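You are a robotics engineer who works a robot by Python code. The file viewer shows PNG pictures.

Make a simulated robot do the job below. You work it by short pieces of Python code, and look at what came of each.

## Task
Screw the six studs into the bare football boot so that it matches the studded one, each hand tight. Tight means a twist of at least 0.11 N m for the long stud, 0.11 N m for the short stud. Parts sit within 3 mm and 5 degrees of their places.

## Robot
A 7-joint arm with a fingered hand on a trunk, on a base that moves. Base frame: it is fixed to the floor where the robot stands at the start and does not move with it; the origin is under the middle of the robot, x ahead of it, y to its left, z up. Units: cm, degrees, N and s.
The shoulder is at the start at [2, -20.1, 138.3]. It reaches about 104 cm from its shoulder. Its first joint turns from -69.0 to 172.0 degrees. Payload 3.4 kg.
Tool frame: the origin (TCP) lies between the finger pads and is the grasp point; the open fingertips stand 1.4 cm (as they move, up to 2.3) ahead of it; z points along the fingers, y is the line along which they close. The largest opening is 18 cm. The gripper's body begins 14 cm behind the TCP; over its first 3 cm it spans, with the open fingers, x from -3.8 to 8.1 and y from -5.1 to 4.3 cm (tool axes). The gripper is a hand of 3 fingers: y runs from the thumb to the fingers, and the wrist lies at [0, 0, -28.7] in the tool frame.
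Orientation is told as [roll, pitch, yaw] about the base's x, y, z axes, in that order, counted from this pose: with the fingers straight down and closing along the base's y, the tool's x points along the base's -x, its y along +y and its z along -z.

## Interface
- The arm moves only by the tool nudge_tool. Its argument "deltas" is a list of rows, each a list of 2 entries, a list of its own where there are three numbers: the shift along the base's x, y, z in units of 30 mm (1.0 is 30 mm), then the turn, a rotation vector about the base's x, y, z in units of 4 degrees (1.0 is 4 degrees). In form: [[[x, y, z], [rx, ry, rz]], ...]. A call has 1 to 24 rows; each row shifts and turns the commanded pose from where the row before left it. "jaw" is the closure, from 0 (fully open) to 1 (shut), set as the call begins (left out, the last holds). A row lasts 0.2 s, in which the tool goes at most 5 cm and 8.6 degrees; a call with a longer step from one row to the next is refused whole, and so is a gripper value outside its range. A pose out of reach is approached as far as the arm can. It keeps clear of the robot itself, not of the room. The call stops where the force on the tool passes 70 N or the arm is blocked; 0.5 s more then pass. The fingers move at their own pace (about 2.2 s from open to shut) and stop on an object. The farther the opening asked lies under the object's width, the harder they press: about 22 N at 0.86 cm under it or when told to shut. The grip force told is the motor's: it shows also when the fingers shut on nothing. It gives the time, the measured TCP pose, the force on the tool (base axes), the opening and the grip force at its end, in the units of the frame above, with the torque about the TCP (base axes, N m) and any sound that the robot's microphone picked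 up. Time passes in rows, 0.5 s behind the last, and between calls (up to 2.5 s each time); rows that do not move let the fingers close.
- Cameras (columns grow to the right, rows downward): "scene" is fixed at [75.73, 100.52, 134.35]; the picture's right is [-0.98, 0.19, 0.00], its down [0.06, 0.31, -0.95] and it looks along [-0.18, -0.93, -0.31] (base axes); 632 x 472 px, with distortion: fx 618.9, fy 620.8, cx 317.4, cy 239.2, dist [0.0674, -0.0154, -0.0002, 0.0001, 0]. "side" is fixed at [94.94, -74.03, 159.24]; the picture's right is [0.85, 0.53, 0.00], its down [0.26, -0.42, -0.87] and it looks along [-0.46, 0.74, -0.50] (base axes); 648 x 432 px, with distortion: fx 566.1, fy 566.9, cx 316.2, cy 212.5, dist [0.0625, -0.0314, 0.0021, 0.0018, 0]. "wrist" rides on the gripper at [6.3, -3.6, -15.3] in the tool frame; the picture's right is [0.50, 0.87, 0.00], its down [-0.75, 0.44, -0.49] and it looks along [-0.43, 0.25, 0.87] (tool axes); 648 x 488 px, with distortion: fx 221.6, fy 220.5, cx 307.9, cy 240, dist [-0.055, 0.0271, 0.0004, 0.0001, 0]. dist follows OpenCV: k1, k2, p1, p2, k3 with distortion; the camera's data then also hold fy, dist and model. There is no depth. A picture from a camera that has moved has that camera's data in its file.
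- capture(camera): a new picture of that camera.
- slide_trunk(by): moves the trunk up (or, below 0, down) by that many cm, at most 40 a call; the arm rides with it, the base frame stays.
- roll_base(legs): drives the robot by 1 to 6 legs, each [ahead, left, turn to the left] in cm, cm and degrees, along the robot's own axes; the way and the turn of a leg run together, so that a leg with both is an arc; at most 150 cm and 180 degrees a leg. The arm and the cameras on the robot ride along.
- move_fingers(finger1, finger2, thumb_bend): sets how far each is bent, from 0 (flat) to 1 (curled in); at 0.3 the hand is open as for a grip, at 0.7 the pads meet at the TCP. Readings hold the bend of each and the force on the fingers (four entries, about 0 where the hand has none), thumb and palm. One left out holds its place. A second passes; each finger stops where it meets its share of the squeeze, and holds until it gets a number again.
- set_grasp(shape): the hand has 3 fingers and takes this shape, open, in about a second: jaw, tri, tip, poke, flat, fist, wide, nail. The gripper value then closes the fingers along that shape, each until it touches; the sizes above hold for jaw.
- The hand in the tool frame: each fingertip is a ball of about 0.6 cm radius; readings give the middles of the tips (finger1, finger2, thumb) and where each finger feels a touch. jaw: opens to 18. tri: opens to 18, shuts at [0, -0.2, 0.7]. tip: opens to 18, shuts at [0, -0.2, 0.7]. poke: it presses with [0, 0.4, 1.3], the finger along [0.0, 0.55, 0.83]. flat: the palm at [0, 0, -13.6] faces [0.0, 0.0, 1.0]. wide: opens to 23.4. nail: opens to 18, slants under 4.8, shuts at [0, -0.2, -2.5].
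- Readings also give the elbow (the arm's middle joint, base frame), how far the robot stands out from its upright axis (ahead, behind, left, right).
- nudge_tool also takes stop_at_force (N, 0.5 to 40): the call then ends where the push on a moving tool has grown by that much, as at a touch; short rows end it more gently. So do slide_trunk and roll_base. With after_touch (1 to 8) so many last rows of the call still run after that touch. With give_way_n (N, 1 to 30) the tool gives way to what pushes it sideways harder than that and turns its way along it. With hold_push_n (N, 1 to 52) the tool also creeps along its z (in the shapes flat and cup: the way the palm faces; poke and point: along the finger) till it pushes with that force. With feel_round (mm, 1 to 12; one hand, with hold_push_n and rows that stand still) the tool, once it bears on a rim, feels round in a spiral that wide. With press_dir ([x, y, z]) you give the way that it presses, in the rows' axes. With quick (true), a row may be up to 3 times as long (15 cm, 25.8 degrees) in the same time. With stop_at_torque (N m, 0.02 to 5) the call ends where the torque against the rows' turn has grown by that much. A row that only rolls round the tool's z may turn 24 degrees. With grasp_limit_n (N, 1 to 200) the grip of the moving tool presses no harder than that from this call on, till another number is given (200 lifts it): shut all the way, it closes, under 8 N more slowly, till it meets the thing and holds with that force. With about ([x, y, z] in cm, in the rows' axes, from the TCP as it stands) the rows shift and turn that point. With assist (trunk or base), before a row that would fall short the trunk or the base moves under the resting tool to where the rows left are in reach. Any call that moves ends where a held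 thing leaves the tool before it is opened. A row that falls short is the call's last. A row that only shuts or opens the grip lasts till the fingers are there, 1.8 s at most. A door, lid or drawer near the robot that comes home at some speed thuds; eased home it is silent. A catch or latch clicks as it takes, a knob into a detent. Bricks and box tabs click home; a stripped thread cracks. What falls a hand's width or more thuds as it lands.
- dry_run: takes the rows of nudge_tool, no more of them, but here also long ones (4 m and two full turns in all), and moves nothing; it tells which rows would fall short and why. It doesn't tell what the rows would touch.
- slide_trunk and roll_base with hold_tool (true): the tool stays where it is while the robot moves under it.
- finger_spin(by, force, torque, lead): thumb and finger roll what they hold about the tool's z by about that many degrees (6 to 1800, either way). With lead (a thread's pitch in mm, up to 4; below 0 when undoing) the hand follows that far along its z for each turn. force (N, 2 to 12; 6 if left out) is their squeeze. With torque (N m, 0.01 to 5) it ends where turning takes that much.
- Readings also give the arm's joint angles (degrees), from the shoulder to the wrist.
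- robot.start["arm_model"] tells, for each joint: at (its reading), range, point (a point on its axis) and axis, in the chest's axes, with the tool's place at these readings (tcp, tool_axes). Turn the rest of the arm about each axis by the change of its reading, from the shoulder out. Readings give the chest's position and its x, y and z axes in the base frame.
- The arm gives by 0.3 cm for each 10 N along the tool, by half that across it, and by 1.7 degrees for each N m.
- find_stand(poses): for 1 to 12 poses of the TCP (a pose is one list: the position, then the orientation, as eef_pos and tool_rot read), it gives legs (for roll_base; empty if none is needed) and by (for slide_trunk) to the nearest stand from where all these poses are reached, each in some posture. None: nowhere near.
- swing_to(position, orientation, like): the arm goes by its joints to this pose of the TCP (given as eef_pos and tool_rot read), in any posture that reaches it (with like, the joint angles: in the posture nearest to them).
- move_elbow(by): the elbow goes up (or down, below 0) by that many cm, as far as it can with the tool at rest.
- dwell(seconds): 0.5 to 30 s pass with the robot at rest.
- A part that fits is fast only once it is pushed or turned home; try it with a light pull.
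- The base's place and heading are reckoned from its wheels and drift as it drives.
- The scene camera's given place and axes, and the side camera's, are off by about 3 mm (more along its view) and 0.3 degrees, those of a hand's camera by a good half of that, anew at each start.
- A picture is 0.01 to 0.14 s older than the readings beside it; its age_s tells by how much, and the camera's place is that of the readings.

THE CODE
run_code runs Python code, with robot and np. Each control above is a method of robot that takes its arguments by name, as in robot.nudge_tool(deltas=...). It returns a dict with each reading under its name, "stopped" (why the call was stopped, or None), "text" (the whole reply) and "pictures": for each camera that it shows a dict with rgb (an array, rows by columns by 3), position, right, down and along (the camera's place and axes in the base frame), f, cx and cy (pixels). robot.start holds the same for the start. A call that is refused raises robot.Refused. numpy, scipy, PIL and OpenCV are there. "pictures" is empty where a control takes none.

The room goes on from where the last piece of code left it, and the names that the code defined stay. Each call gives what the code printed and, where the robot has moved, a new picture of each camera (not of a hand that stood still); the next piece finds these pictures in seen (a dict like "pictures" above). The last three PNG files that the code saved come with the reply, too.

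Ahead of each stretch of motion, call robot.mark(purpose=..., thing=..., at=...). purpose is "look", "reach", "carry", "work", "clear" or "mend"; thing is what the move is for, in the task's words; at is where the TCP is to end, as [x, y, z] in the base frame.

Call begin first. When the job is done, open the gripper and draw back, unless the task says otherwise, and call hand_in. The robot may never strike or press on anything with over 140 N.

Request:
begin()

```text
The code runs in /workdir/runs/start0.
clock: 0.0
eef_pos: [43.72, -42.82, 123.25]
tool_rot: [0.3, -0.2, 0.3]
wrist_force: [-0.3, 0.7, 0.1]
wrist_torque: [0.01, 0.01, -0.01]
opening: 17.95
gripper_force: 0.0
shape: jaw
bend: [0.3, 0.3, 0.3]
finger forces: [0.0, 0.1, 0.0, 0.1, 0.0, 0.0]
fingertips: [[8.28, 4.79, 0.66], [-8.39, 4.8, 0.61], [0.03, -9.58, 0.68]]
joint angles: [-16.0, 130.8, 0.1, 96.2, -50.8, 70.6, 94.8]
elbow: [11.78, -48.99, 161.61]
trunk travel left (down, up): [-48.9, 5.4]
robot x, y, heading: [-0.01, 0.13, 0.1]
stands out: [53.0, 25.7, 23.5, 58.1]
chest position: [-1.71, -0.78, 138.64]
chest axes: [[0.9999, -0.0001, 0.0114], [0.0, 1.0, 0.0056], [-0.0114, -0.0056, 0.9999]]
at 0 s; pictures: scene, wrist, side
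```

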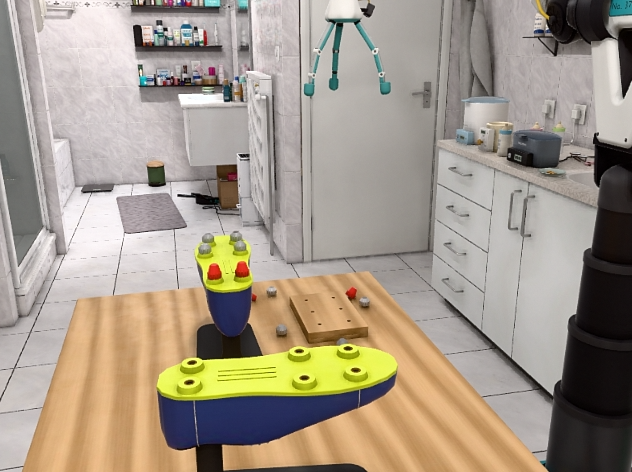

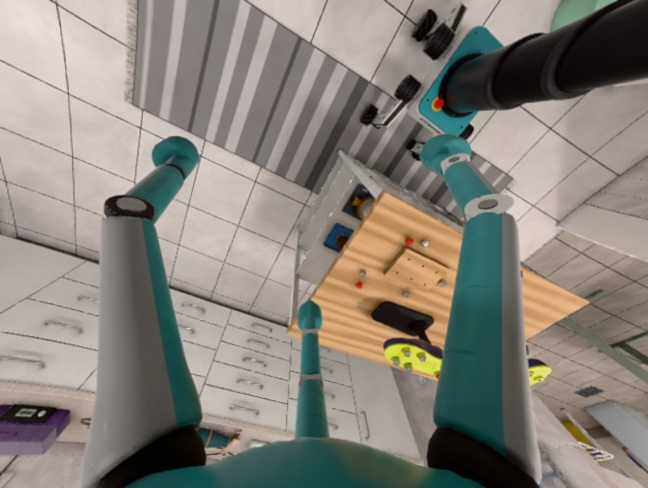

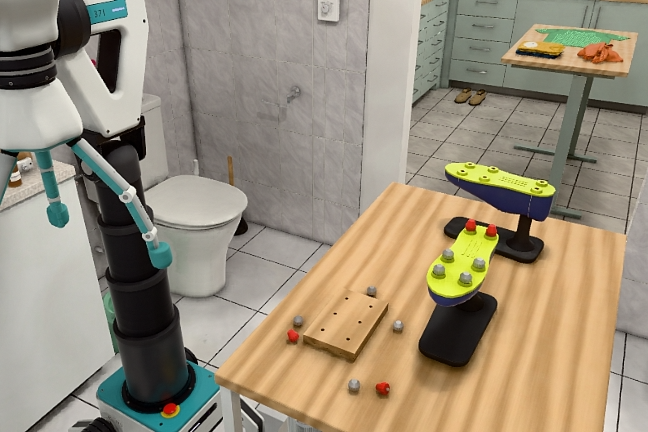

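```python
import numpy as np, cv2
from PIL import Image
S=robot.start
print({k:v for k,v in S.items() if k not in('pictures','text')})
P=S['pictures']
for k,v in P.items():
    print(k,{a:b for a,b in v.items() if a!='rgb'})
def crop(p,box,s,name):
    im=Image.fromarray(p['rgb']).crop(box)
    im=im.resize((im.width*s,im.height*s),Image.BICUBIC); im.save(name)
crop(P['scene'],(140,210,420,470),4,'a.png')
crop(P['side'],(270,150,580,410),4,'b.png')
crop(P['wrist'],(320,200,580,400),4,'c.png')
```

```text
{'stopped': None, 'clock': 0.0, 'eef_pos': [43.72, -42.82, 123.25], 'tool_rot': [0.3, -0.2, 0.3], 'wrist_force': [-0.3, 0.7, 0.1], 'wrist_torque': [0.01, 0.01, -0.01], 'opening': 17.95, 'gripper_force': 0.0, 'shape': 'jaw', 'bend': [0.3, 0.3, 0.3], 'finger forces': [0.0, 0.1, 0.0, 0.1, 0.0, 0.0], 'fingertips': [[8.28, 4.79, 0.66], [-8.39, 4.8, 0.61], [0.03, -9.58, 0.68]], 'joint angles': [-16.0, 130.8, 0.1, 96.2, -50.8, 70.6, 94.8], 'elbow': [11.78, -48.99, 161.61], 'trunk travel left (down, up)': [-48.9, 5.4], 'robot x, y, heading': [-0.01, 0.13, 0.1], 'stands out': [53.0, 25.7, 23.5, 58.1], 'chest position': [-1.71, -0.78, 138.64], 'chest axes': [[0.9999, -0.0001, 0.0114], [0.0, 1.0, 0.0056], [-0.0114, -0.0056, 0.9999]], 'arm_model': {'at': [-16.03, 130.81, 0.08, 96.16, -50.78, 70.65, 94.81], 'range': [[-66.0, 170.0], [-23.0, 147.0], [-147.0, 147.0], [2.0, 144.0], [-164.0, 164.0], [-115.0, 115.0], [-172.0, 172.0]], 'point': [[3.8, -11.84, -0.21], [3.8, -19.33, -0.17], [5.98, -28.02, 7.1], [14.14, -48.32, 23.15], [25.66, -49.81, 21.04], [47.59, -41.26, 12.47], [47.47, -41.3, 6.97]], 'axis': [[0.0001, -1.0, 0.0056], [-0.9574, 0.0015, 0.2887], [0.1887, -0.7534, 0.6299], [0.217, 0.6576, 0.7214], [0.932, 0.0802, -0.3535], [-0.0877, 0.9961, -0.0051], [-0.0231, -0.0072, -0.9997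]], 'slides': [False, False, False, False, False, False, False], 'tcp': [46.93, -41.47, -16.25], 'tool_axes': [[-0.9997, -0.0038, 0.0231], [-0.0039, 1.0, -0.0071], [-0.0231, -0.0072, -0.9997]]}}
scene {'position': array([ 75.73, 100.52, 134.35]), 'right': array([-0.9826,  0.186 ,  0.    ]), 'down': array([ 0.0578,  0.3054, -0.9505]), 'along': array([-0.1767, -0.9339, -0.3108]), 'f': 618.9, 'cx': 317.4, 'cy': 239.2, 'fy': 620.8, 'dist': array([ 0.0674, -0.0154, -0.0002,  0.0001,  0.    ]), 'model': 'radial', 'age_s': 0.127}
wrist {'position': array([ 37.46, -46.6 , 138.55]), 'right': array([-0.5028,  0.8644,  0.0042]), 'down': array([0.7519, 0.4349, 0.4955]), 'along': array([ 0.4264,  0.2524, -0.8686]), 'f': 221.6, 'cx': 307.9, 'cy': 240.0, 'fy': 220.5, 'dist': array([-0.055 ,  0.0271,  0.0004,  0.0001,  0.    ]), 'model': 'radial', 'age_s': 0.114}
side {'position': array([ 94.94, -74.03, 159.24]), 'right': array([0.8509, 0.5253, 0.    ]), 'down': array([ 0.2607, -0.4223, -0.8681]), 'along': array([-0.456 ,  0.7387, -0.4963]), 'f': 566.1, 'cx': 316.2, 'cy': 212.5, 'fy': 566.9, 'dist': array([ 0.0625, -0.0314,  0.0021,  0.0018,  0.    ]), 'model': 'radial', 'age_s': 0.112}
at 0 s; pictures: a.png, b.png, c.png
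```

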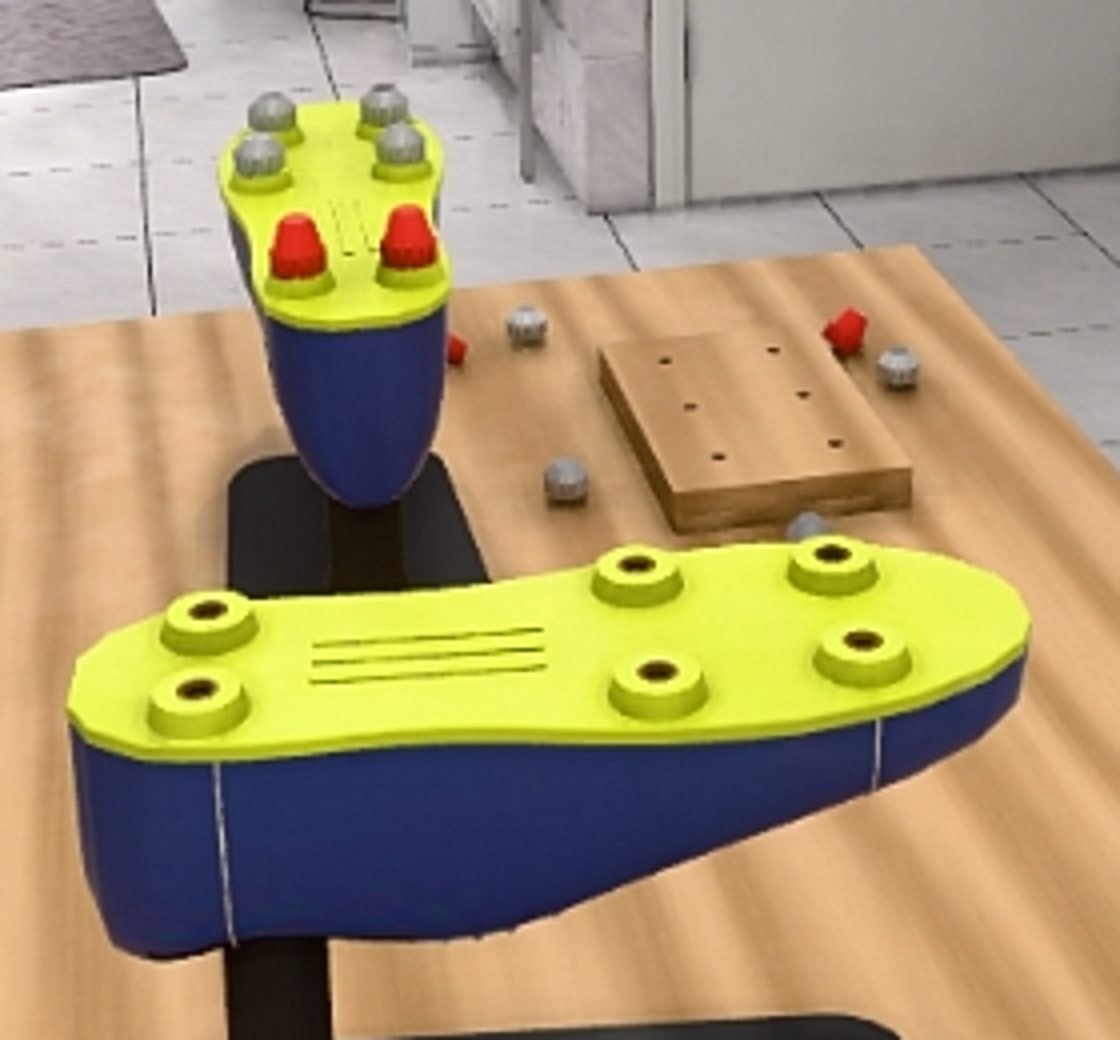

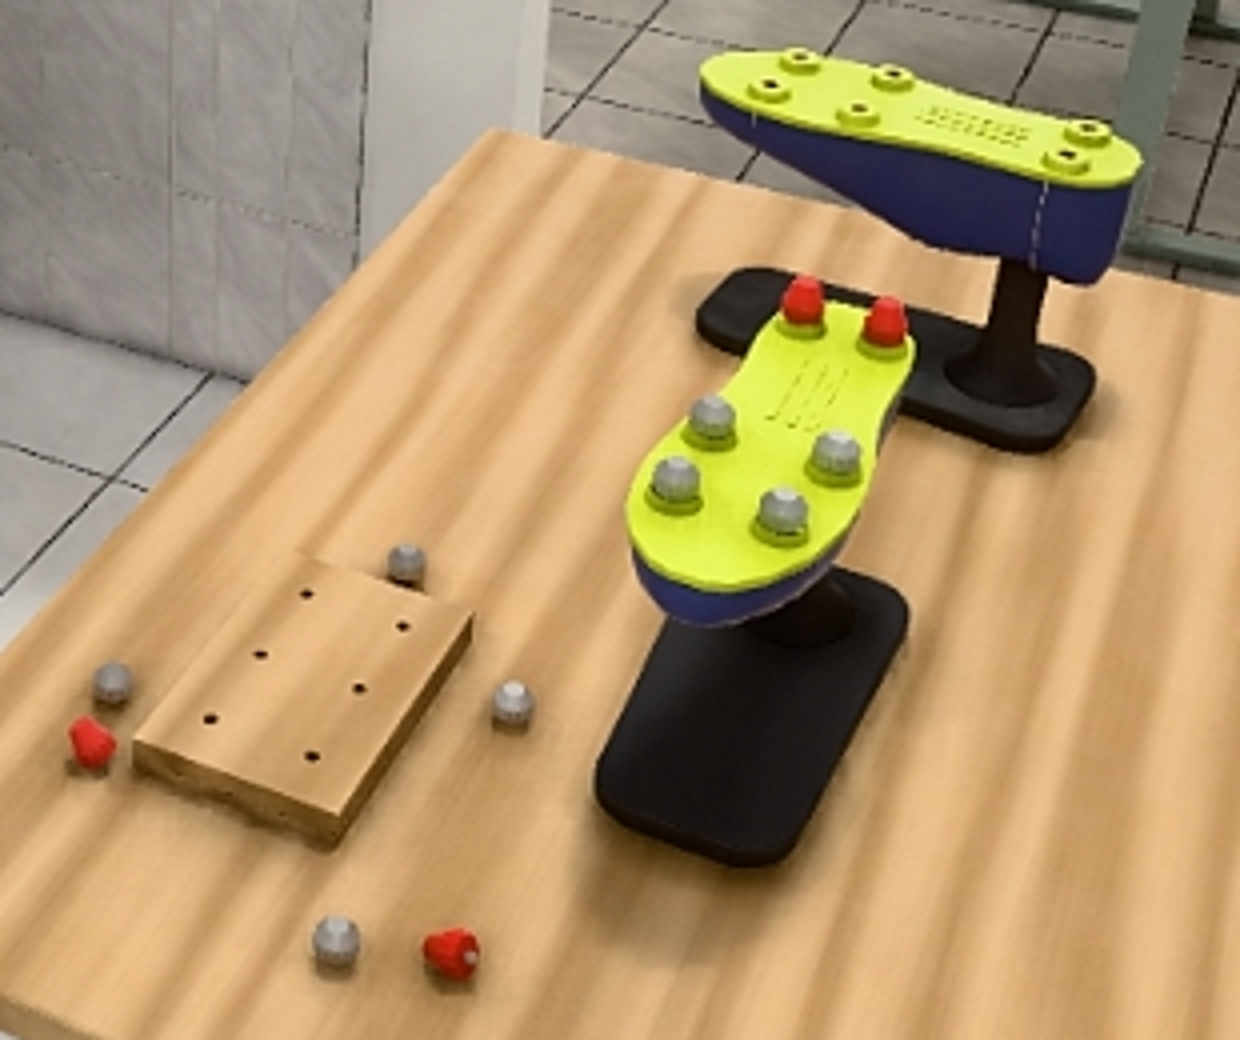

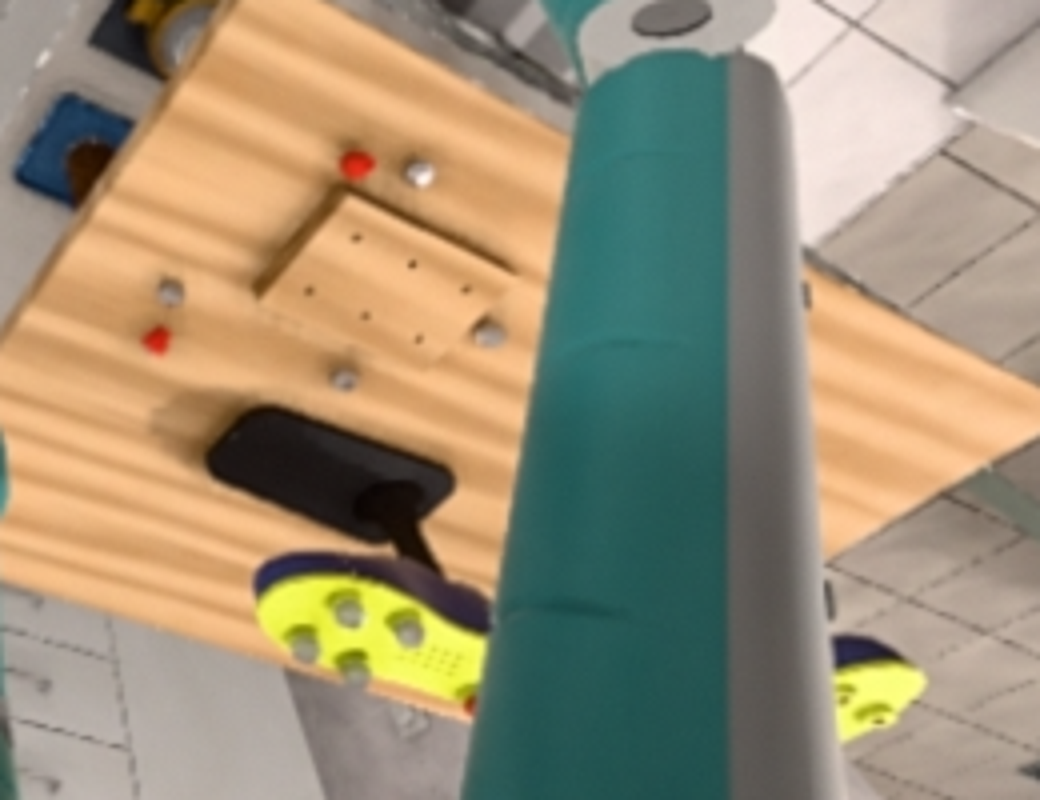

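```python
def K(p): return np.array([[p['f'],0,p['cx']],[0,p['fy'],p['cy']],[0,0,1.]])
def Rc(p): return np.array([p['right'],p['down'],p['along']],float)
def ray(p,uv):
    n=cv2.undistortPoints(np.array([[uv]],float),K(p),np.array(p['dist'],float))[0,0]
    d=Rc(p).T@np.array([n[0],n[1],1.]); return np.array(p['position'],float),d/np.linalg.norm(d)
def proj(p,X):
    X=np.atleast_2d(np.array(X,float)); Xc=(X-p['position'])@Rc(p).T
    uv,_=cv2.projectPoints(Xc,np.zeros(3),np.zeros(3),K(p),np.array(p['dist'],float)); return uv[:,0]
def tri(obs):
    A=np.zeros((3,3));b=np.zeros(3);rs=[]
    for p,uv in obs:
        o,d=ray(p,uv);M=np.eye(3)-np.outer(d,d);A+=M;b+=M@o;rs.append((M,o))
    X=np.linalg.solve(A,b); return X,[round(float(np.linalg.norm(M@(X-o))),2) for M,o in rs]
def onz(p,uv,z):
    o,d=ray(p,uv); return o+d*(z-o[2])/d[2]
def avg(cam,n=8):
    ps=[robot.capture(camera=cam)['pictures'][cam] for i in range(n)]
    p=dict(ps[-1]); p['rgb']=np.mean([q['rgb'].astype(float) for q in ps],0).round().astype(np.uint8); 
    print(cam,'std',np.std([q['rgb'].astype(float) for q in ps],0).mean())
    return p
P0={c:avg(c) for c in ['scene','side','wrist']}
def tiles(items,name,h=14,s=12,cols=4):
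    ims=[]
    for p,(u,v) in items:
        u=int(round(u));v=int(round(v))
        im=Image.fromarray(p['rgb']).crop((u-h,v-h,u+h+1,v+h+1)).resize(((2*h+1)*s,)*2,Image.BICUBIC); ims.append(im)
    w=ims[0].width; rows=(len(ims)+cols-1)//cols
    out=Image.new('RGB',(w*cols,w*rows))
    for i,im in enumerate(ims): out.paste(im,((i%cols)*w,(i//cols)*w))
    out.save(name)
sc,sd,wr=P0['scene'],P0['side'],P0['wrist']
tiles([(sd,x) for x in [(293,336),(298,321),(371,291),(398,326),(354,385),(383,388),(471,226),(439,271)]],'a.png',s=11)
tiles([(sc,x) for x in [(351,293),(364,302),(342,342),(281,330),(271,291),(253,297),(242,270),(240,246)]],'b.png',s=11)
```

```text
scene std 0.7065277183589344
side std 0.6895995977461714
wrist std 5.34298123998779
at 0 s; pictures: a.png, b.png
```

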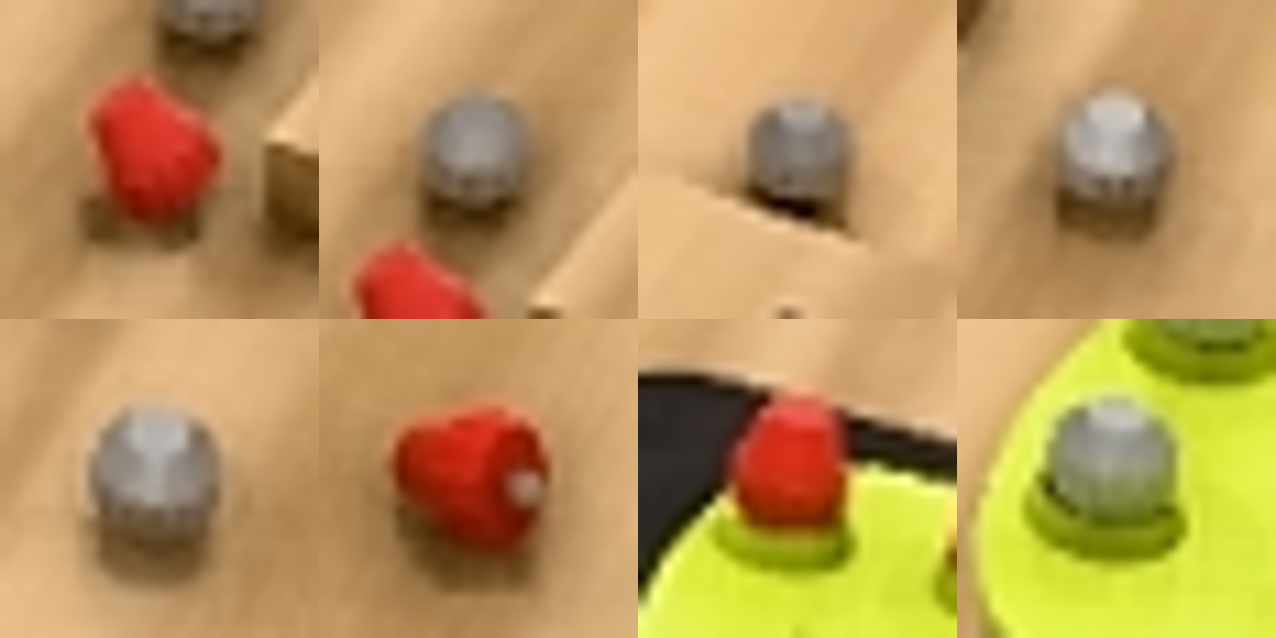

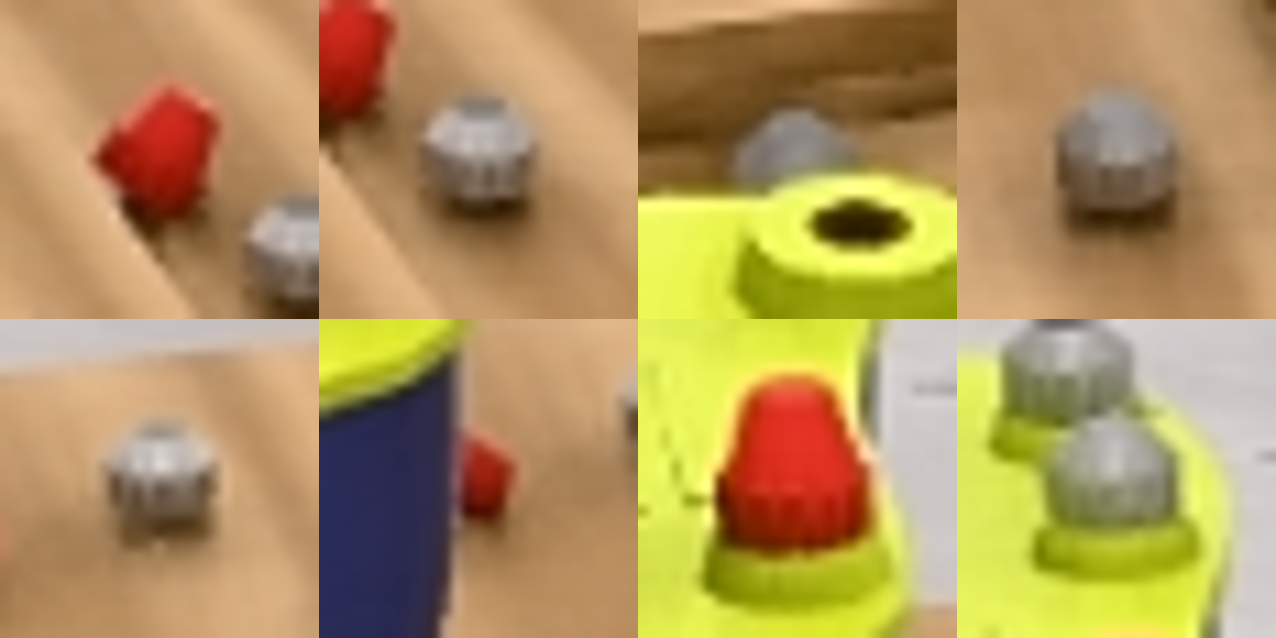

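```python
def blob(p,uv,r=4,kind='dark'):
    u,v=int(round(uv[0])),int(round(uv[1]))
    a=p['rgb'][v-r:v+r+1,u-r:u+r+1].astype(float); g=a[...,1]
    hi=np.percentile(g,80); lo=g.min(); w=np.clip((hi-g)/(hi-lo)-0.35,0,None)
    yy,xx=np.mgrid[-r:r+1,-r:r+1]
    return np.array([u+(w*xx).sum()/w.sum(),v+(w*yy).sum()/w.sum()])
A=lambda x,y:(140+x/4-.5,210+y/4-.5)
B=lambda x,y:(270+x/4-.5,150+y/4-.5)
C=lambda x,y:(320+x/4-.5,200+y/4-.5)
sock={'toeN':(A(832,553),B(769,86)),'toeF':(A(862,640),B(800,58)),'midN':(A(637,565),B(859,109)),'midF':(A(657,671),B(893,75)),'heelN':(A(207,610),B(1067,155)),'heelF':(A(197,689),B(1089,128))}
SK={};SKuv={}
for k,(a,b) in sock.items():
    a2=blob(sc,a,5);b2=blob(sd,b,2)
    X,e=tri([(sc,a2),(sd,b2)]);SK[k]=X;SKuv[k]=(a2,b2);print(k,a2.round(2),b2.round(2),X.round(2),e)
holes={'h1':(A(772,350),B(210,719),C(356,237)),'h2':(A(803,394),B(260,654),C(412,264)),'h3':(A(836,443),B(306,594),C(466,289)),'h4':(A(665,360),B(312,756),C(309,291)),'h5':(A(690,406),B(359,688),C(365,316)),'h6':(A(718,456),B(402,626),C(419,339))}
H={};Huv={}
for k,(a,b,c) in holes.items():
    a2=blob(sc,a,3);b2=blob(sd,b,3);c2=blob(wr,c,2)
    X,e=tri([(sc,a2),(sd,b2)]);H[k]=X;Huv[k]=(a2,b2,c2);print(k,X.round(2),e,tri([(sc,a2),(sd,b2),(wr,c2)]))
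st={'R1':(A(846,331),B(92,743),C(357,164)),'G1':(A(898,367),B(112,682),C(419,173)),'G2':(A(809,533),B(406,563),C(487,333)),'G3':(A(566,480),B(513,703),C(344,378)),'G4':(A(526,325),B(336,940),C(171,291)),'R2':(A(447,348),B(452,953),C(157,340))}
ST={}
for k,(a,b,c) in st.items():
    X,e=tri([(sc,a),(sd,b)]);ST[k]=X;print(k,X.round(2),e,tri([(sc,a),(sd,b),(wr,c)]))
print('table corner',tri([(sc,(369,271)),(sd,(215,376)),(wr,(383,191))]))
print('board corner bottom',tri([(sc,A(678,533)),(sd,B(472,640))]))
ref={'r1':(A(408,210),B(805,279)),'r2':(A(297,218),B(888,298)),'g1':(A(402,127),B(713,399)),'g2':(A(259,137),B(839,436)),'g3':(A(384,88),B(677,463)),'g4':(A(272,96),B(786,494))}
for k,(a,b) in ref.items(): print(k,tri([(sc,a),(sd,b)]))
```

```text
toeN [347.65 347.58] [462.18 170.66] [ 61.63  43.34 103.11] [0.03, 0.03]
toeF [355.22 369.69] [470.08 164.31] [ 61.95  47.8  103.04] [0.0, 0.0]
midN [298.74 350.7 ] [484.3 176.8] [ 66.81  42.96 103.06] [0.02, 0.02]
midF [303.94 377.42] [493.28 167.72] [ 67.16  48.47 103.15] [0.04, 0.04]
heelN [191.54 362.02] [536.55 188.18] [ 77.86  43.29 103.08] [0.03, 0.03]
heelF [188.74 381.93] [541.56 181.86] [ 78.07  47.01 103.04] [0.0, 0.0]
h1 [53.07 -4.36 87.79] [0.16, 0.16] (array([53.21083739, -4.37434088, 87.88071014]), [0.28, 0.11, 0.25])
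h2 [52.79  0.88 87.83] [0.14, 0.14] (array([52.93329038,  0.82853395, 87.90086159]), [0.26, 0.07, 0.24])
h3 [52.49  6.05 87.85] [0.09, 0.09] (array([52.60729092,  6.00544779, 87.90806056]), [0.19, 0.04, 0.19])
h4 [58.3  -3.99 87.78] [0.16, 0.16] (array([58.47215354, -4.07038717, 87.88464551]), [0.33, 0.07, 0.3])
h5 [58.02  1.19 87.85] [0.12, 0.12] (array([58.17411735,  1.13886102, 87.94374348]), [0.26, 0.07, 0.26])
h6 [57.7   6.36 87.81] [0.1, 0.1] (array([57.84115035,  6.35265595, 87.91348005]), [0.23, 0.11, 0.26])
R1 [48.71 -7.8  86.97] [0.16, 0.16] (array([48.8877195 , -7.85932447, 87.04301327]), [0.32, 0.07, 0.28])
G1 [47.14 -3.61 86.8 ] [0.09, 0.09] (array([47.30062356, -3.59032742, 86.8969269 ]), [0.22, 0.12, 0.26])
G2 [55.05 12.06 86.92] [0.1, 0.1] (array([55.17388389, 11.89087777, 86.91629424]), [0.25, 0.08, 0.26])
G3 [64.15  5.22 86.8 ] [0.14, 0.14] (array([64.25178991,  5.16446479, 86.86352577]), [0.23, 0.07, 0.18])
G4 [ 63.9  -12.14  86.69] [0.19, 0.19] (array([ 64.04799267, -12.20138627,  86.80664751]), [0.33, 0.11, 0.27])
R2 [ 68.13 -10.11  86.61] [0.36, 0.36] (array([ 68.30967662, -10.21762836,  86.76703434]), [0.54, 0.24, 0.34])
table corner (array([ 41.74537374, -21.9653152 ,  85.41960799]), [0.7, 0.33, 0.42])
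board corner bottom (array([60.0667897 ,  9.35280039, 85.98654689]), [0.18, 0.18])
r1 (array([ 71.11641416,  19.98825341, 104.90589361]), [0.0, 0.0])
r2 (array([ 74.90581032,  20.22714704, 104.95678266]), [0.03, 0.03])
g1 (array([ 70.68128676,   8.96147299, 104.25095499]), [0.1, 0.1])
g2 (array([ 76.15585322,   9.08962222, 104.22643435]), [0.15, 0.15])
g3 (array([ 71.0661197 ,   3.61783163, 104.19211986]), [0.13, 0.13])
g4 (array([ 75.59333335,   3.87851751, 104.19512069]), [0.18, 0.18])
at 0 s; pictures: none, as the robot has not moved
```

```python
crop(sd,(0,100,200,290),6,'a.png')
crop(sc,(285,0,405,110),9,'b.png')
crop(sd,(40,150,340,432),4,'c.png')
for n,uv in {'toilet foot':(205,296),'toilet foot2':(226,280),'wall':(300,268),'wall2':(240,220)}.items(): print(n,onz(sd,uv,0).round(1))
for n,uv in {'toilet front':(247,200),'toilet near':(200,228)}.items(): print(n,onz(sd,uv,42).round(1))
for n,uv in {'tc1':(215,376),'tc2':(393,182),'tc3':(626,235),'tc4':(340,430)}.items(): print(n,onz(sd,uv,85.8).round(1))
poses=[[*SK[k][:2],104.5,0,0,0] for k in ['heelF','heelN','toeN']]+[[*ST[k][:2],87.5,0,0,0] for k in ['R1','R2','G1','G2']]
print(robot.find_stand(poses=[[float(x) for x in p] for p in poses])['text'])
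```

```text
toilet foot [-54.3  72.5   0. ]
toilet foot2 [-53.9  86.7   0. ]
wall [-29.7 112.9   0. ]
wall2 [-82.9 133.7   0. ]
toilet front [-44.1  94.   42. ]
toilet near [-45.6  65.7  42. ]
tc1 [ 42.4 -22.3  85.8]
tc2 [37.  62.  85.8]
tc3 [96.5 65.3 85.8]
tc4 [ 66.3 -20.7  85.8]
legs: [[7.5, 22.5, 0.0], [0.0, 0.0, 60.0]]
by: 0.0
at 0 s; pictures: scene, wrist, side, a.png, b.png, c.png
```

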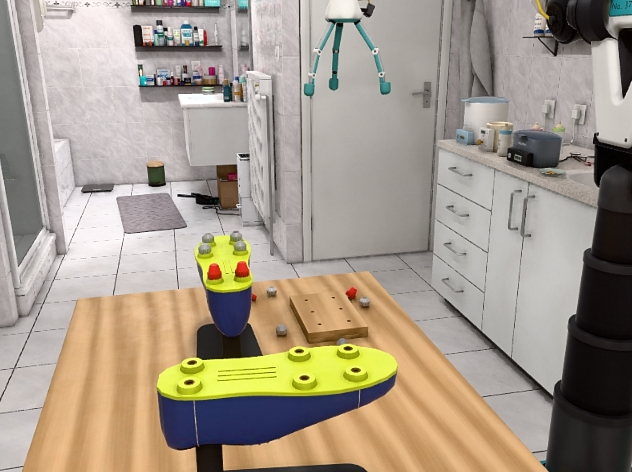

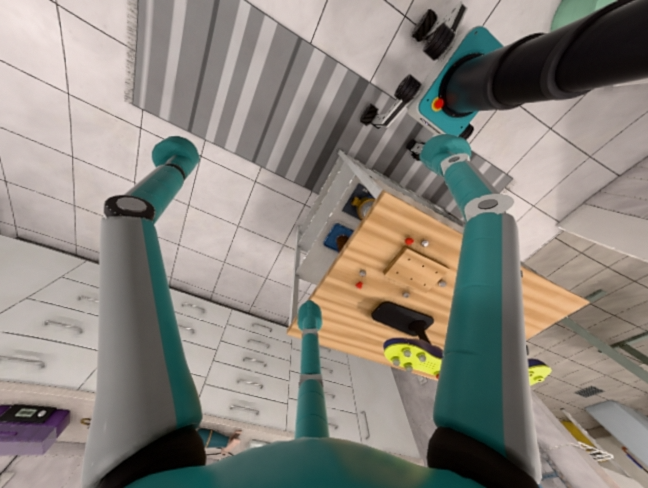

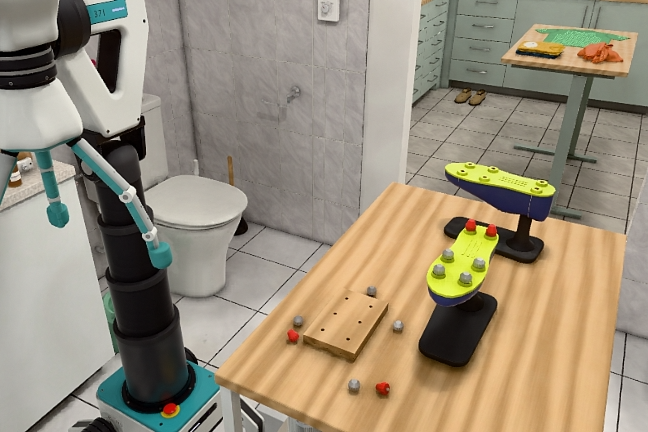

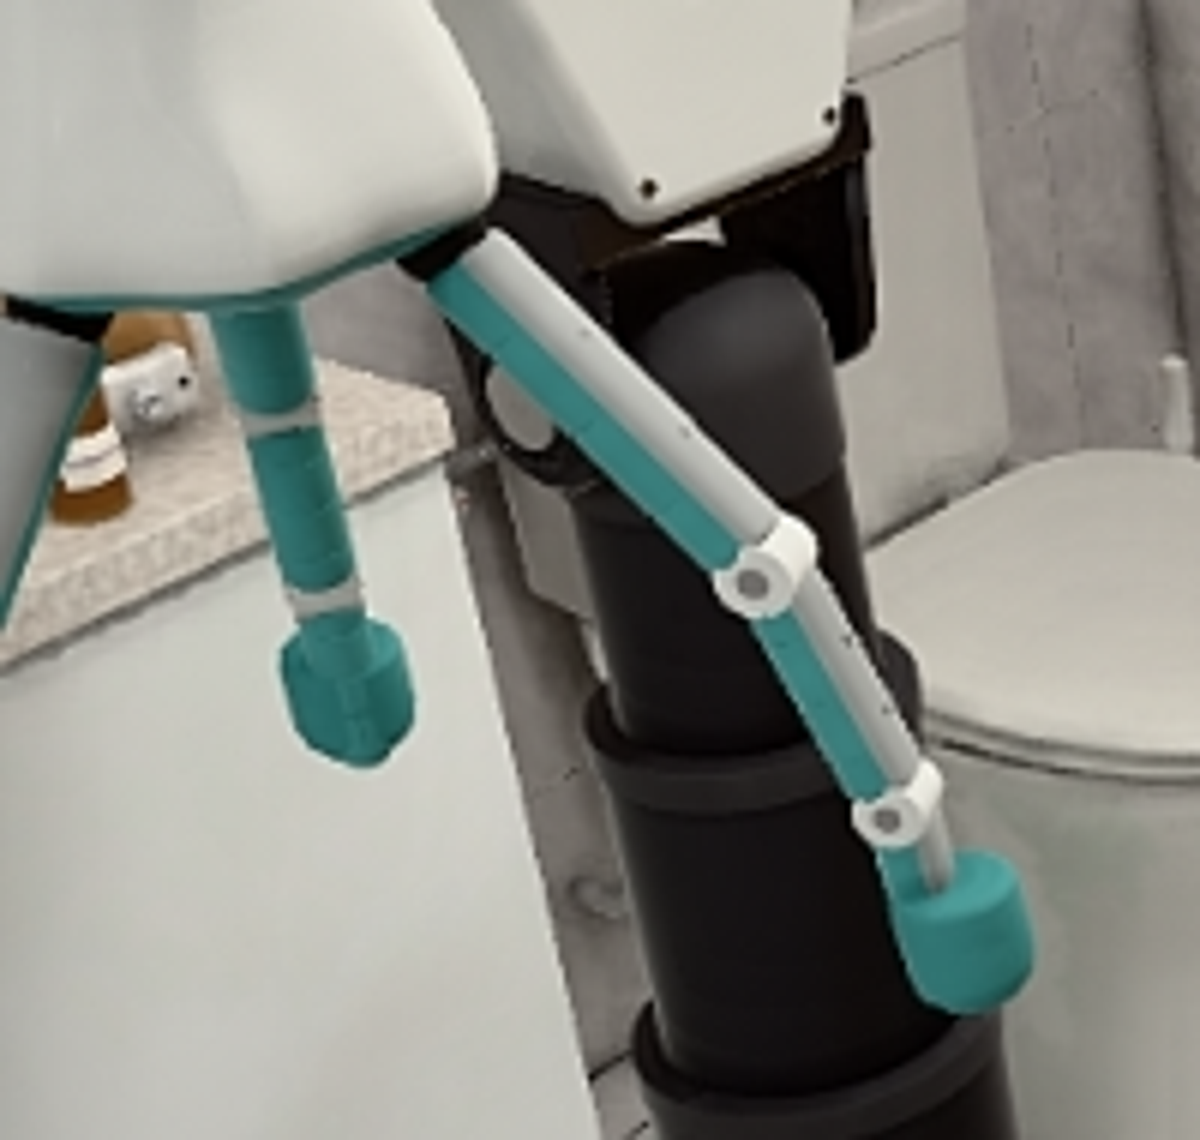

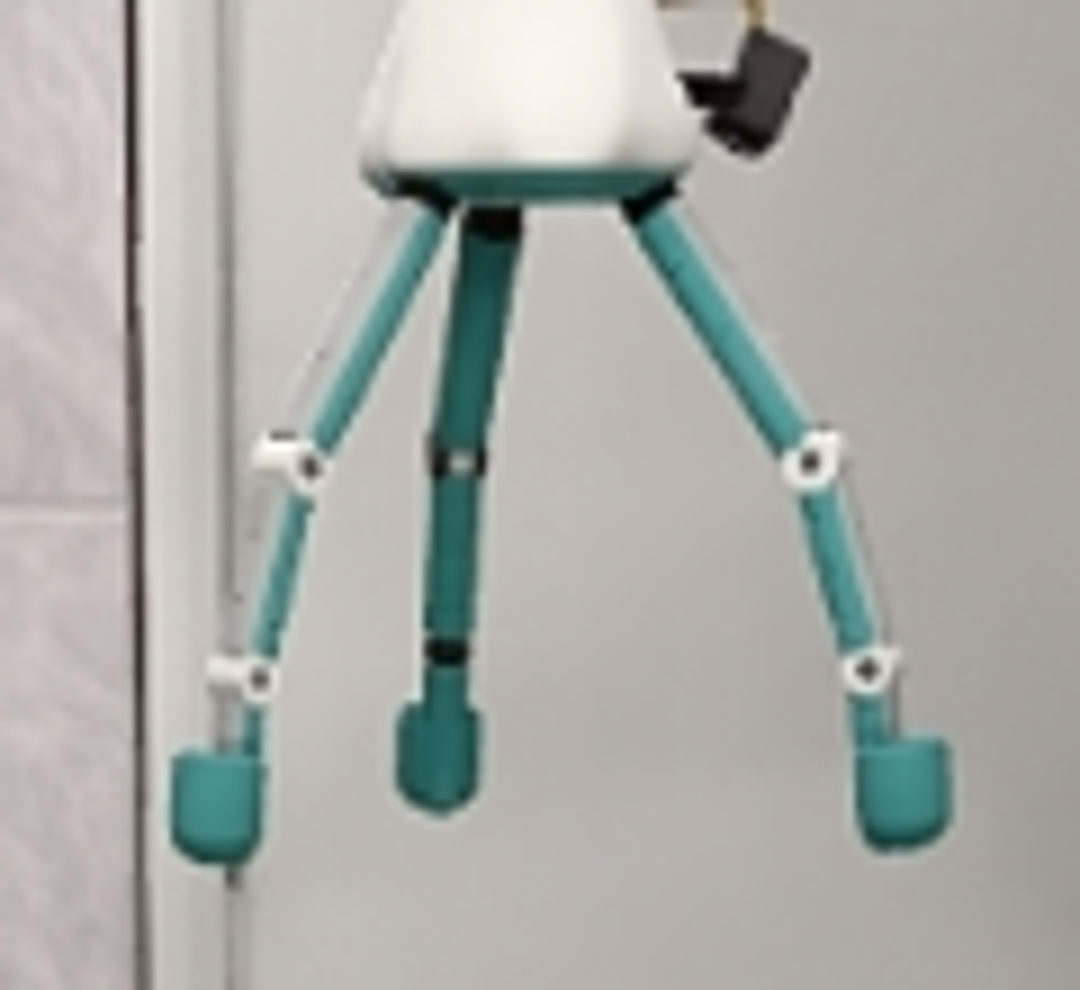

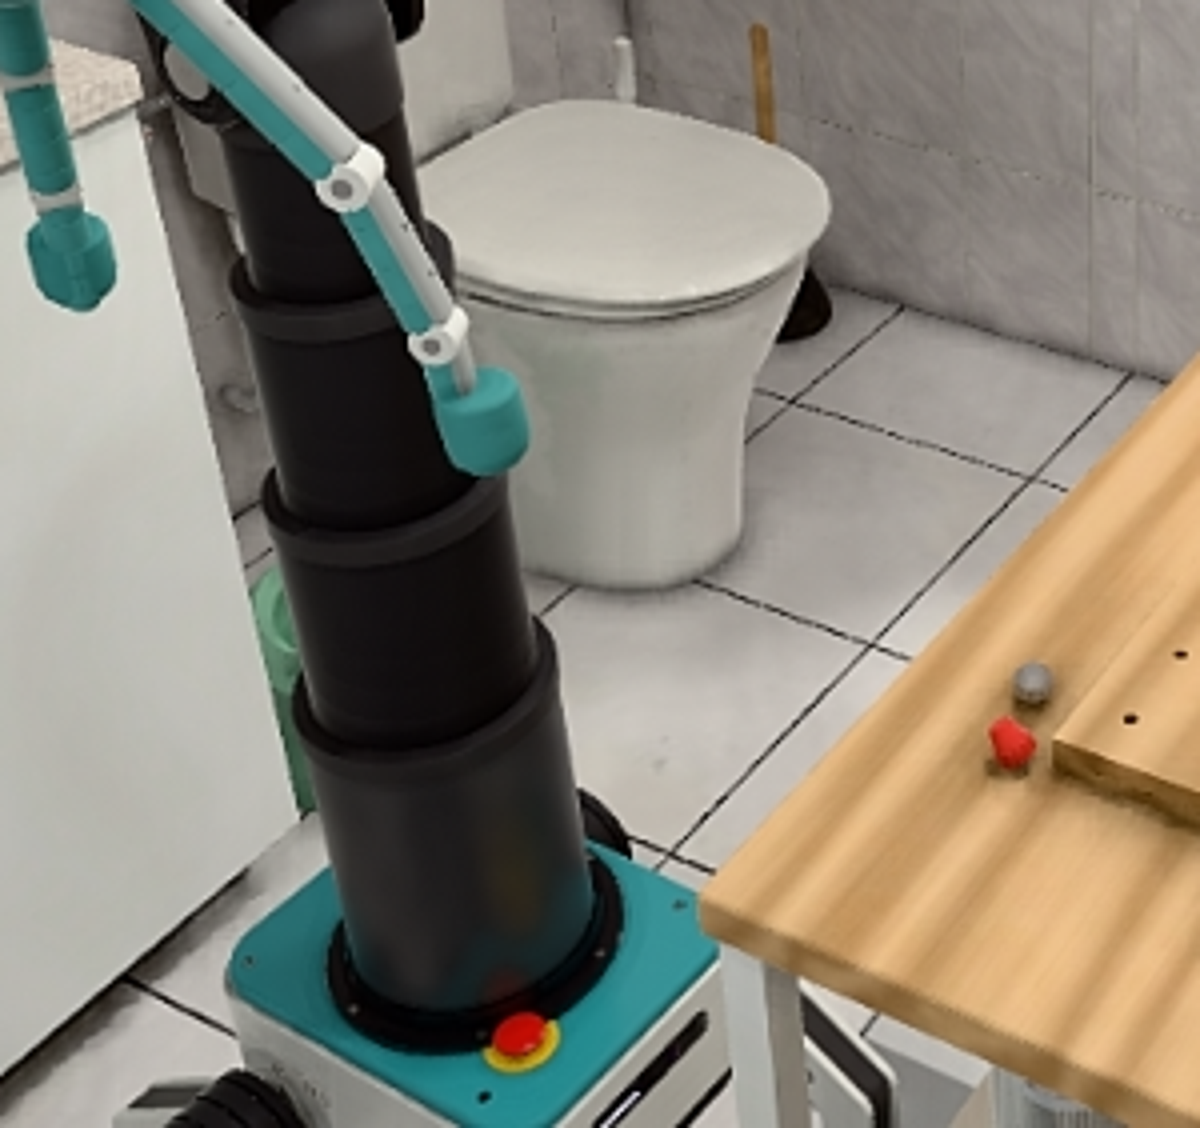

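```python
crop(wr,(320,0,540,220),5,'a.png')
from scipy.spatial.transform import Rotation as Rot
from scipy.optimize import least_squares
AM=S['arm_model']
def fk(q):
    R=np.eye(3);t=np.zeros(3);pts=[]
    for i in range(7):
        a=np.array(AM['axis'][i]);a=a/np.linalg.norm(a);p=np.array(AM['point'][i])
        pts.append(R@p+t)
        Ri=Rot.from_rotvec(a*np.radians(q[i]-AM['at'][i])).as_matrix()
        t=R@(p-Ri@p)+t;R=R@Ri
    return R@np.array(AM['tcp'])+t,R@np.array(AM['tool_axes']).T,pts
R0=np.diag([-1.,1,-1])
def rpy2R(r): return Rot.from_euler('xyz',r,degrees=True).as_matrix()@R0
def R2rpy(R): return Rot.from_matrix(R@R0).as_euler('xyz',degrees=True)
rng=np.array(AM['range'])
def ik(pos,R,cp,cR,q0,w=0.02):
    pl=cR.T@(np.array(pos)-cp);Rl=cR.T@R
    def f(q):
        p,Rr,_=fk(q)
        return np.r_[p-pl,Rot.from_matrix(Rr@Rl.T).as_rotvec()*57,w*(q-q0)*0.1]
    s=least_squares(f,np.clip(q0,rng[:,0]+1,rng[:,1]-1),bounds=(rng[:,0],rng[:,1]))
    return s.x,np.linalg.norm(s.fun[:6])
cp0=np.array(S['chest position']);cR0=np.array(S['chest axes']).T
p,R,pts=fk(S['joint angles']);print(cp0+cR0@p,R2rpy(cR0@R),S['eef_pos'])
for uv in [(362,122),(372,104),(412,76),(416,157),(430,48),(415,25),(462,8),(470,135)]: print(uv,onz(wr,uv,5).round(1))
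for uv in [(340,152),(383,191)]: print(uv,onz(wr,uv,0).round(1))
```

```text
[ 45.42032652 -42.13739357 122.70684309] [-0.081701    0.59956006  0.27442732] [43.72, -42.82, 123.25]
(362, 122) [ 24.8 -19.6   5. ]
(372, 104) [ 15.3 -20.1   5. ]
(412, 76) [ -4.5 -10.5   5. ]
(416, 157) [23.4 18.5  5. ]
(430, 48) [-16.8 -10.7   5. ]
(415, 25) [-19.1 -22.5   5. ]
(462, 8) [-32.9  -8.5   5. ]
(470, 135) [-1.1 36.5  5. ]
(340, 152) [ 43.9 -20.2   0. ]
(383, 191) [49.6 17.2  0. ]
at 0 s; pictures: a.png
```

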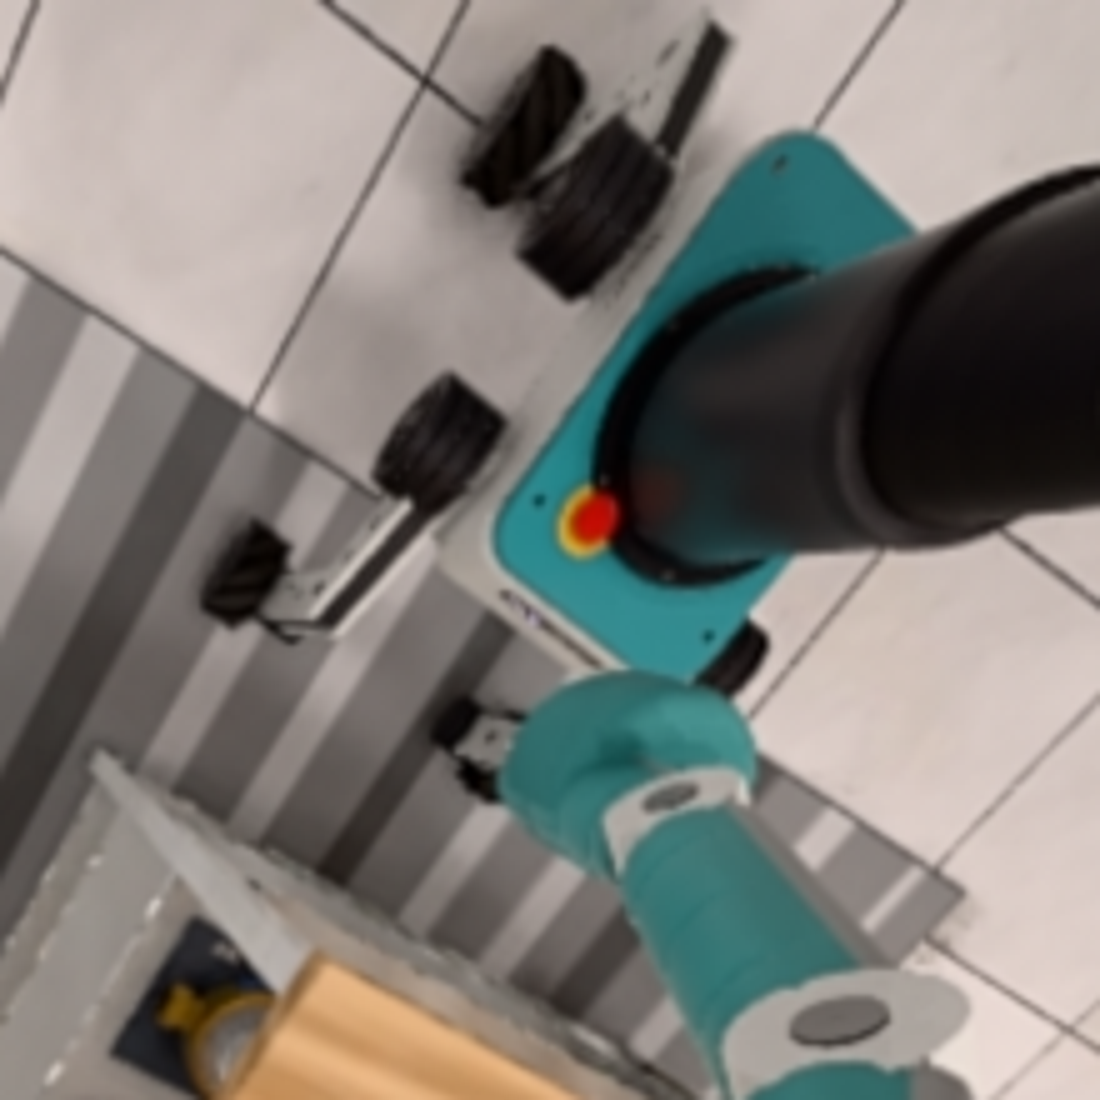

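```python
def basis(a):
    a=np.array(a,float);a/=np.linalg.norm(a);e=np.cross(a,[0.3,0.2,0.9] if abs(a[2])<0.9 else [1,0,0]);e/=np.linalg.norm(e);return e,np.cross(a,e),a
TH=np.linspace(0,2*np.pi,32,endpoint=False)
def ring(c,a,r,z):
    e,f,a=basis(a);return c+a*z+r*(np.outer(np.cos(TH),e)+np.outer(np.sin(TH),f))
def parts(c,a,g):
    rf,hf,rc,rt,h=g[:5]
    return [np.r_[ring(c,a,rf,0),ring(c,a,rf,hf)],np.r_[ring(c,a,rc,hf),ring(c,a,rt,h)]]
def sil(p,prts,u0,v0,w,h,ss=8,blur=0.6):
    m=np.zeros((h*ss,w*ss),np.uint8)
    for X in prts:
        uv=(proj(p,X)-[u0,v0]+0.5)*ss-0.5
        hull=cv2.convexHull((uv*16).round().astype(np.int32))
        cv2.fillConvexPoly(m,hull,255,cv2.LINE_AA,4)
    m=cv2.resize(m.astype(np.float32)/255,(w,h),interpolation=cv2.INTER_AREA)
    return cv2.GaussianBlur(m,(0,0),blur) if blur else m
def redness(p,u0,v0,w,h,bg=None):
    a=p['rgb'][v0:v0+h,u0:u0+w].astype(float)
    r=a[...,1]/(a[...,0]+5)
    lo=np.percentile(r,4);hi=np.percentile(r,70) if bg is None else bg
    return np.clip((hi-r)/(hi-lo),0,1)
def ax(t,ph): t=np.radians(t);ph=np.radians(ph);return np.array([np.sin(t)*np.cos(ph),np.sin(t)*np.sin(ph),np.cos(t)])
def fitred(views,x0,g,freeg=False,shift=True):
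    D=[]
    for p,uv,hw in views:
        u0,v0=int(uv[0])-hw,int(uv[1])-hw;D.append((p,u0,v0,2*hw+1,redness(p,u0,v0,2*hw+1,2*hw+1)))
    def f(x):
        gg=x[-5:] if freeg else g
        pr=parts(x[:3],ax(x[3],x[4]),gg);out=[]
        for i,(p,u0,v0,w,m) in enumerate(D):
            du=x[5+2*i:7+2*i]
            out.append((sil(p,pr,u0+du[0],v0+du[1],w,w)-m).ravel())
        out.append(0.05*x[5:5+2*len(D)])
        if freeg: out.append(0.5*(gg-np.array(g)))
        return np.concatenate(out)
    x=np.r_[x0,np.zeros(2*len(D)),g if freeg else []]
    st=np.r_[[0.04]*3,3,3,[0.2]*2*len(D),[0.04]*5 if freeg else []]
    def J(x): return np.array([(f(x+np.eye(len(x))[i]*st[i])-f(x-np.eye(len(x))[i]*st[i]))/(2*st[i]) for i in range(len(x))]).T
    s=least_squares(f,x,jac=J,x_scale=st,max_nfev=30);return s.x,s.cost
g=[0.9,0.6,0.85,0.5,1.8]
x,c=fitred([(sc,(242,270),11),(sd,(471,226),10)],[71.1,20,103.1,1,0],g,True);print(x.round(2),c)
x,c=fitred([(sc,(214,272),11),(sd,(491,231),10)],[74.9,20.2,103.1,1,0],g,True);print(x.round(2),c)
for ph in [150,200,250]:
    x,c=fitred([(sc,(351,293),10),(sd,(293,336),10),(wr,(409,241),7)],[49,-7.7,86.4,38,ph],g,True);print('R1',x.round(2),c)
for ph in [150,200,250]:
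    x,c=fitred([(sd,(383,388),10),(wr,(359,285),7)],[68.6,-10.5,86.7,105,ph],g,False);print('R2',x.round(2),c)
tiles([(wr,(409,241)),(wr,(359,285)),(wr,(424,243)),(wr,(363,273))],'a.png',h=8,s=18)
```

```text
[  71.48   15.79  102.85   -2.73 -212.95   -4.71   -8.8    -5.84   11.72
    0.99    0.89    0.82    0.67    1.74] 10.226448620533574
[ 75.18  17.71 102.83  -7.64  89.73  -2.48  -5.33  -4.09   7.29   0.91
   0.54   1.02   0.6    1.86] 8.28607329939864
R1 [ 4.989e+01 -7.870e+00  8.609e+01  3.205e+01  1.899e+02 -4.570e+00
  6.000e-02  2.120e+00  1.190e+00 -1.440e+00  1.000e-02  6.500e-01
  3.900e-01  1.050e+00  5.400e-01  2.030e+00] 4.120342763324032
R1 [ 50.09  -7.78  86.04  32.   189.86  -5.46   0.54   3.29   1.49  -1.76
   0.62   0.64   0.39   1.05   0.54   2.03] 4.13490444434968
R1 [ 49.95  -8.02  85.93  31.85 189.49  -5.08   0.53   2.02   2.4   -2.2
  -0.3    0.64   0.39   1.05   0.54   2.03] 4.1182023997733666
R2 [ 69.77 -13.35  89.47 119.17 159.26  -2.6    2.33  -7.4    2.48] 4.709227441667259
R2 [ 70.52 -13.66  88.91  79.83 201.32  -1.76   7.47 -11.32   3.31] 4.739749006409118
R2 [ 69.65 -13.19  89.27  49.07 242.54  -2.64   2.39  -8.83   3.91] 5.114923019004418
at 0 s; pictures: a.png
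```

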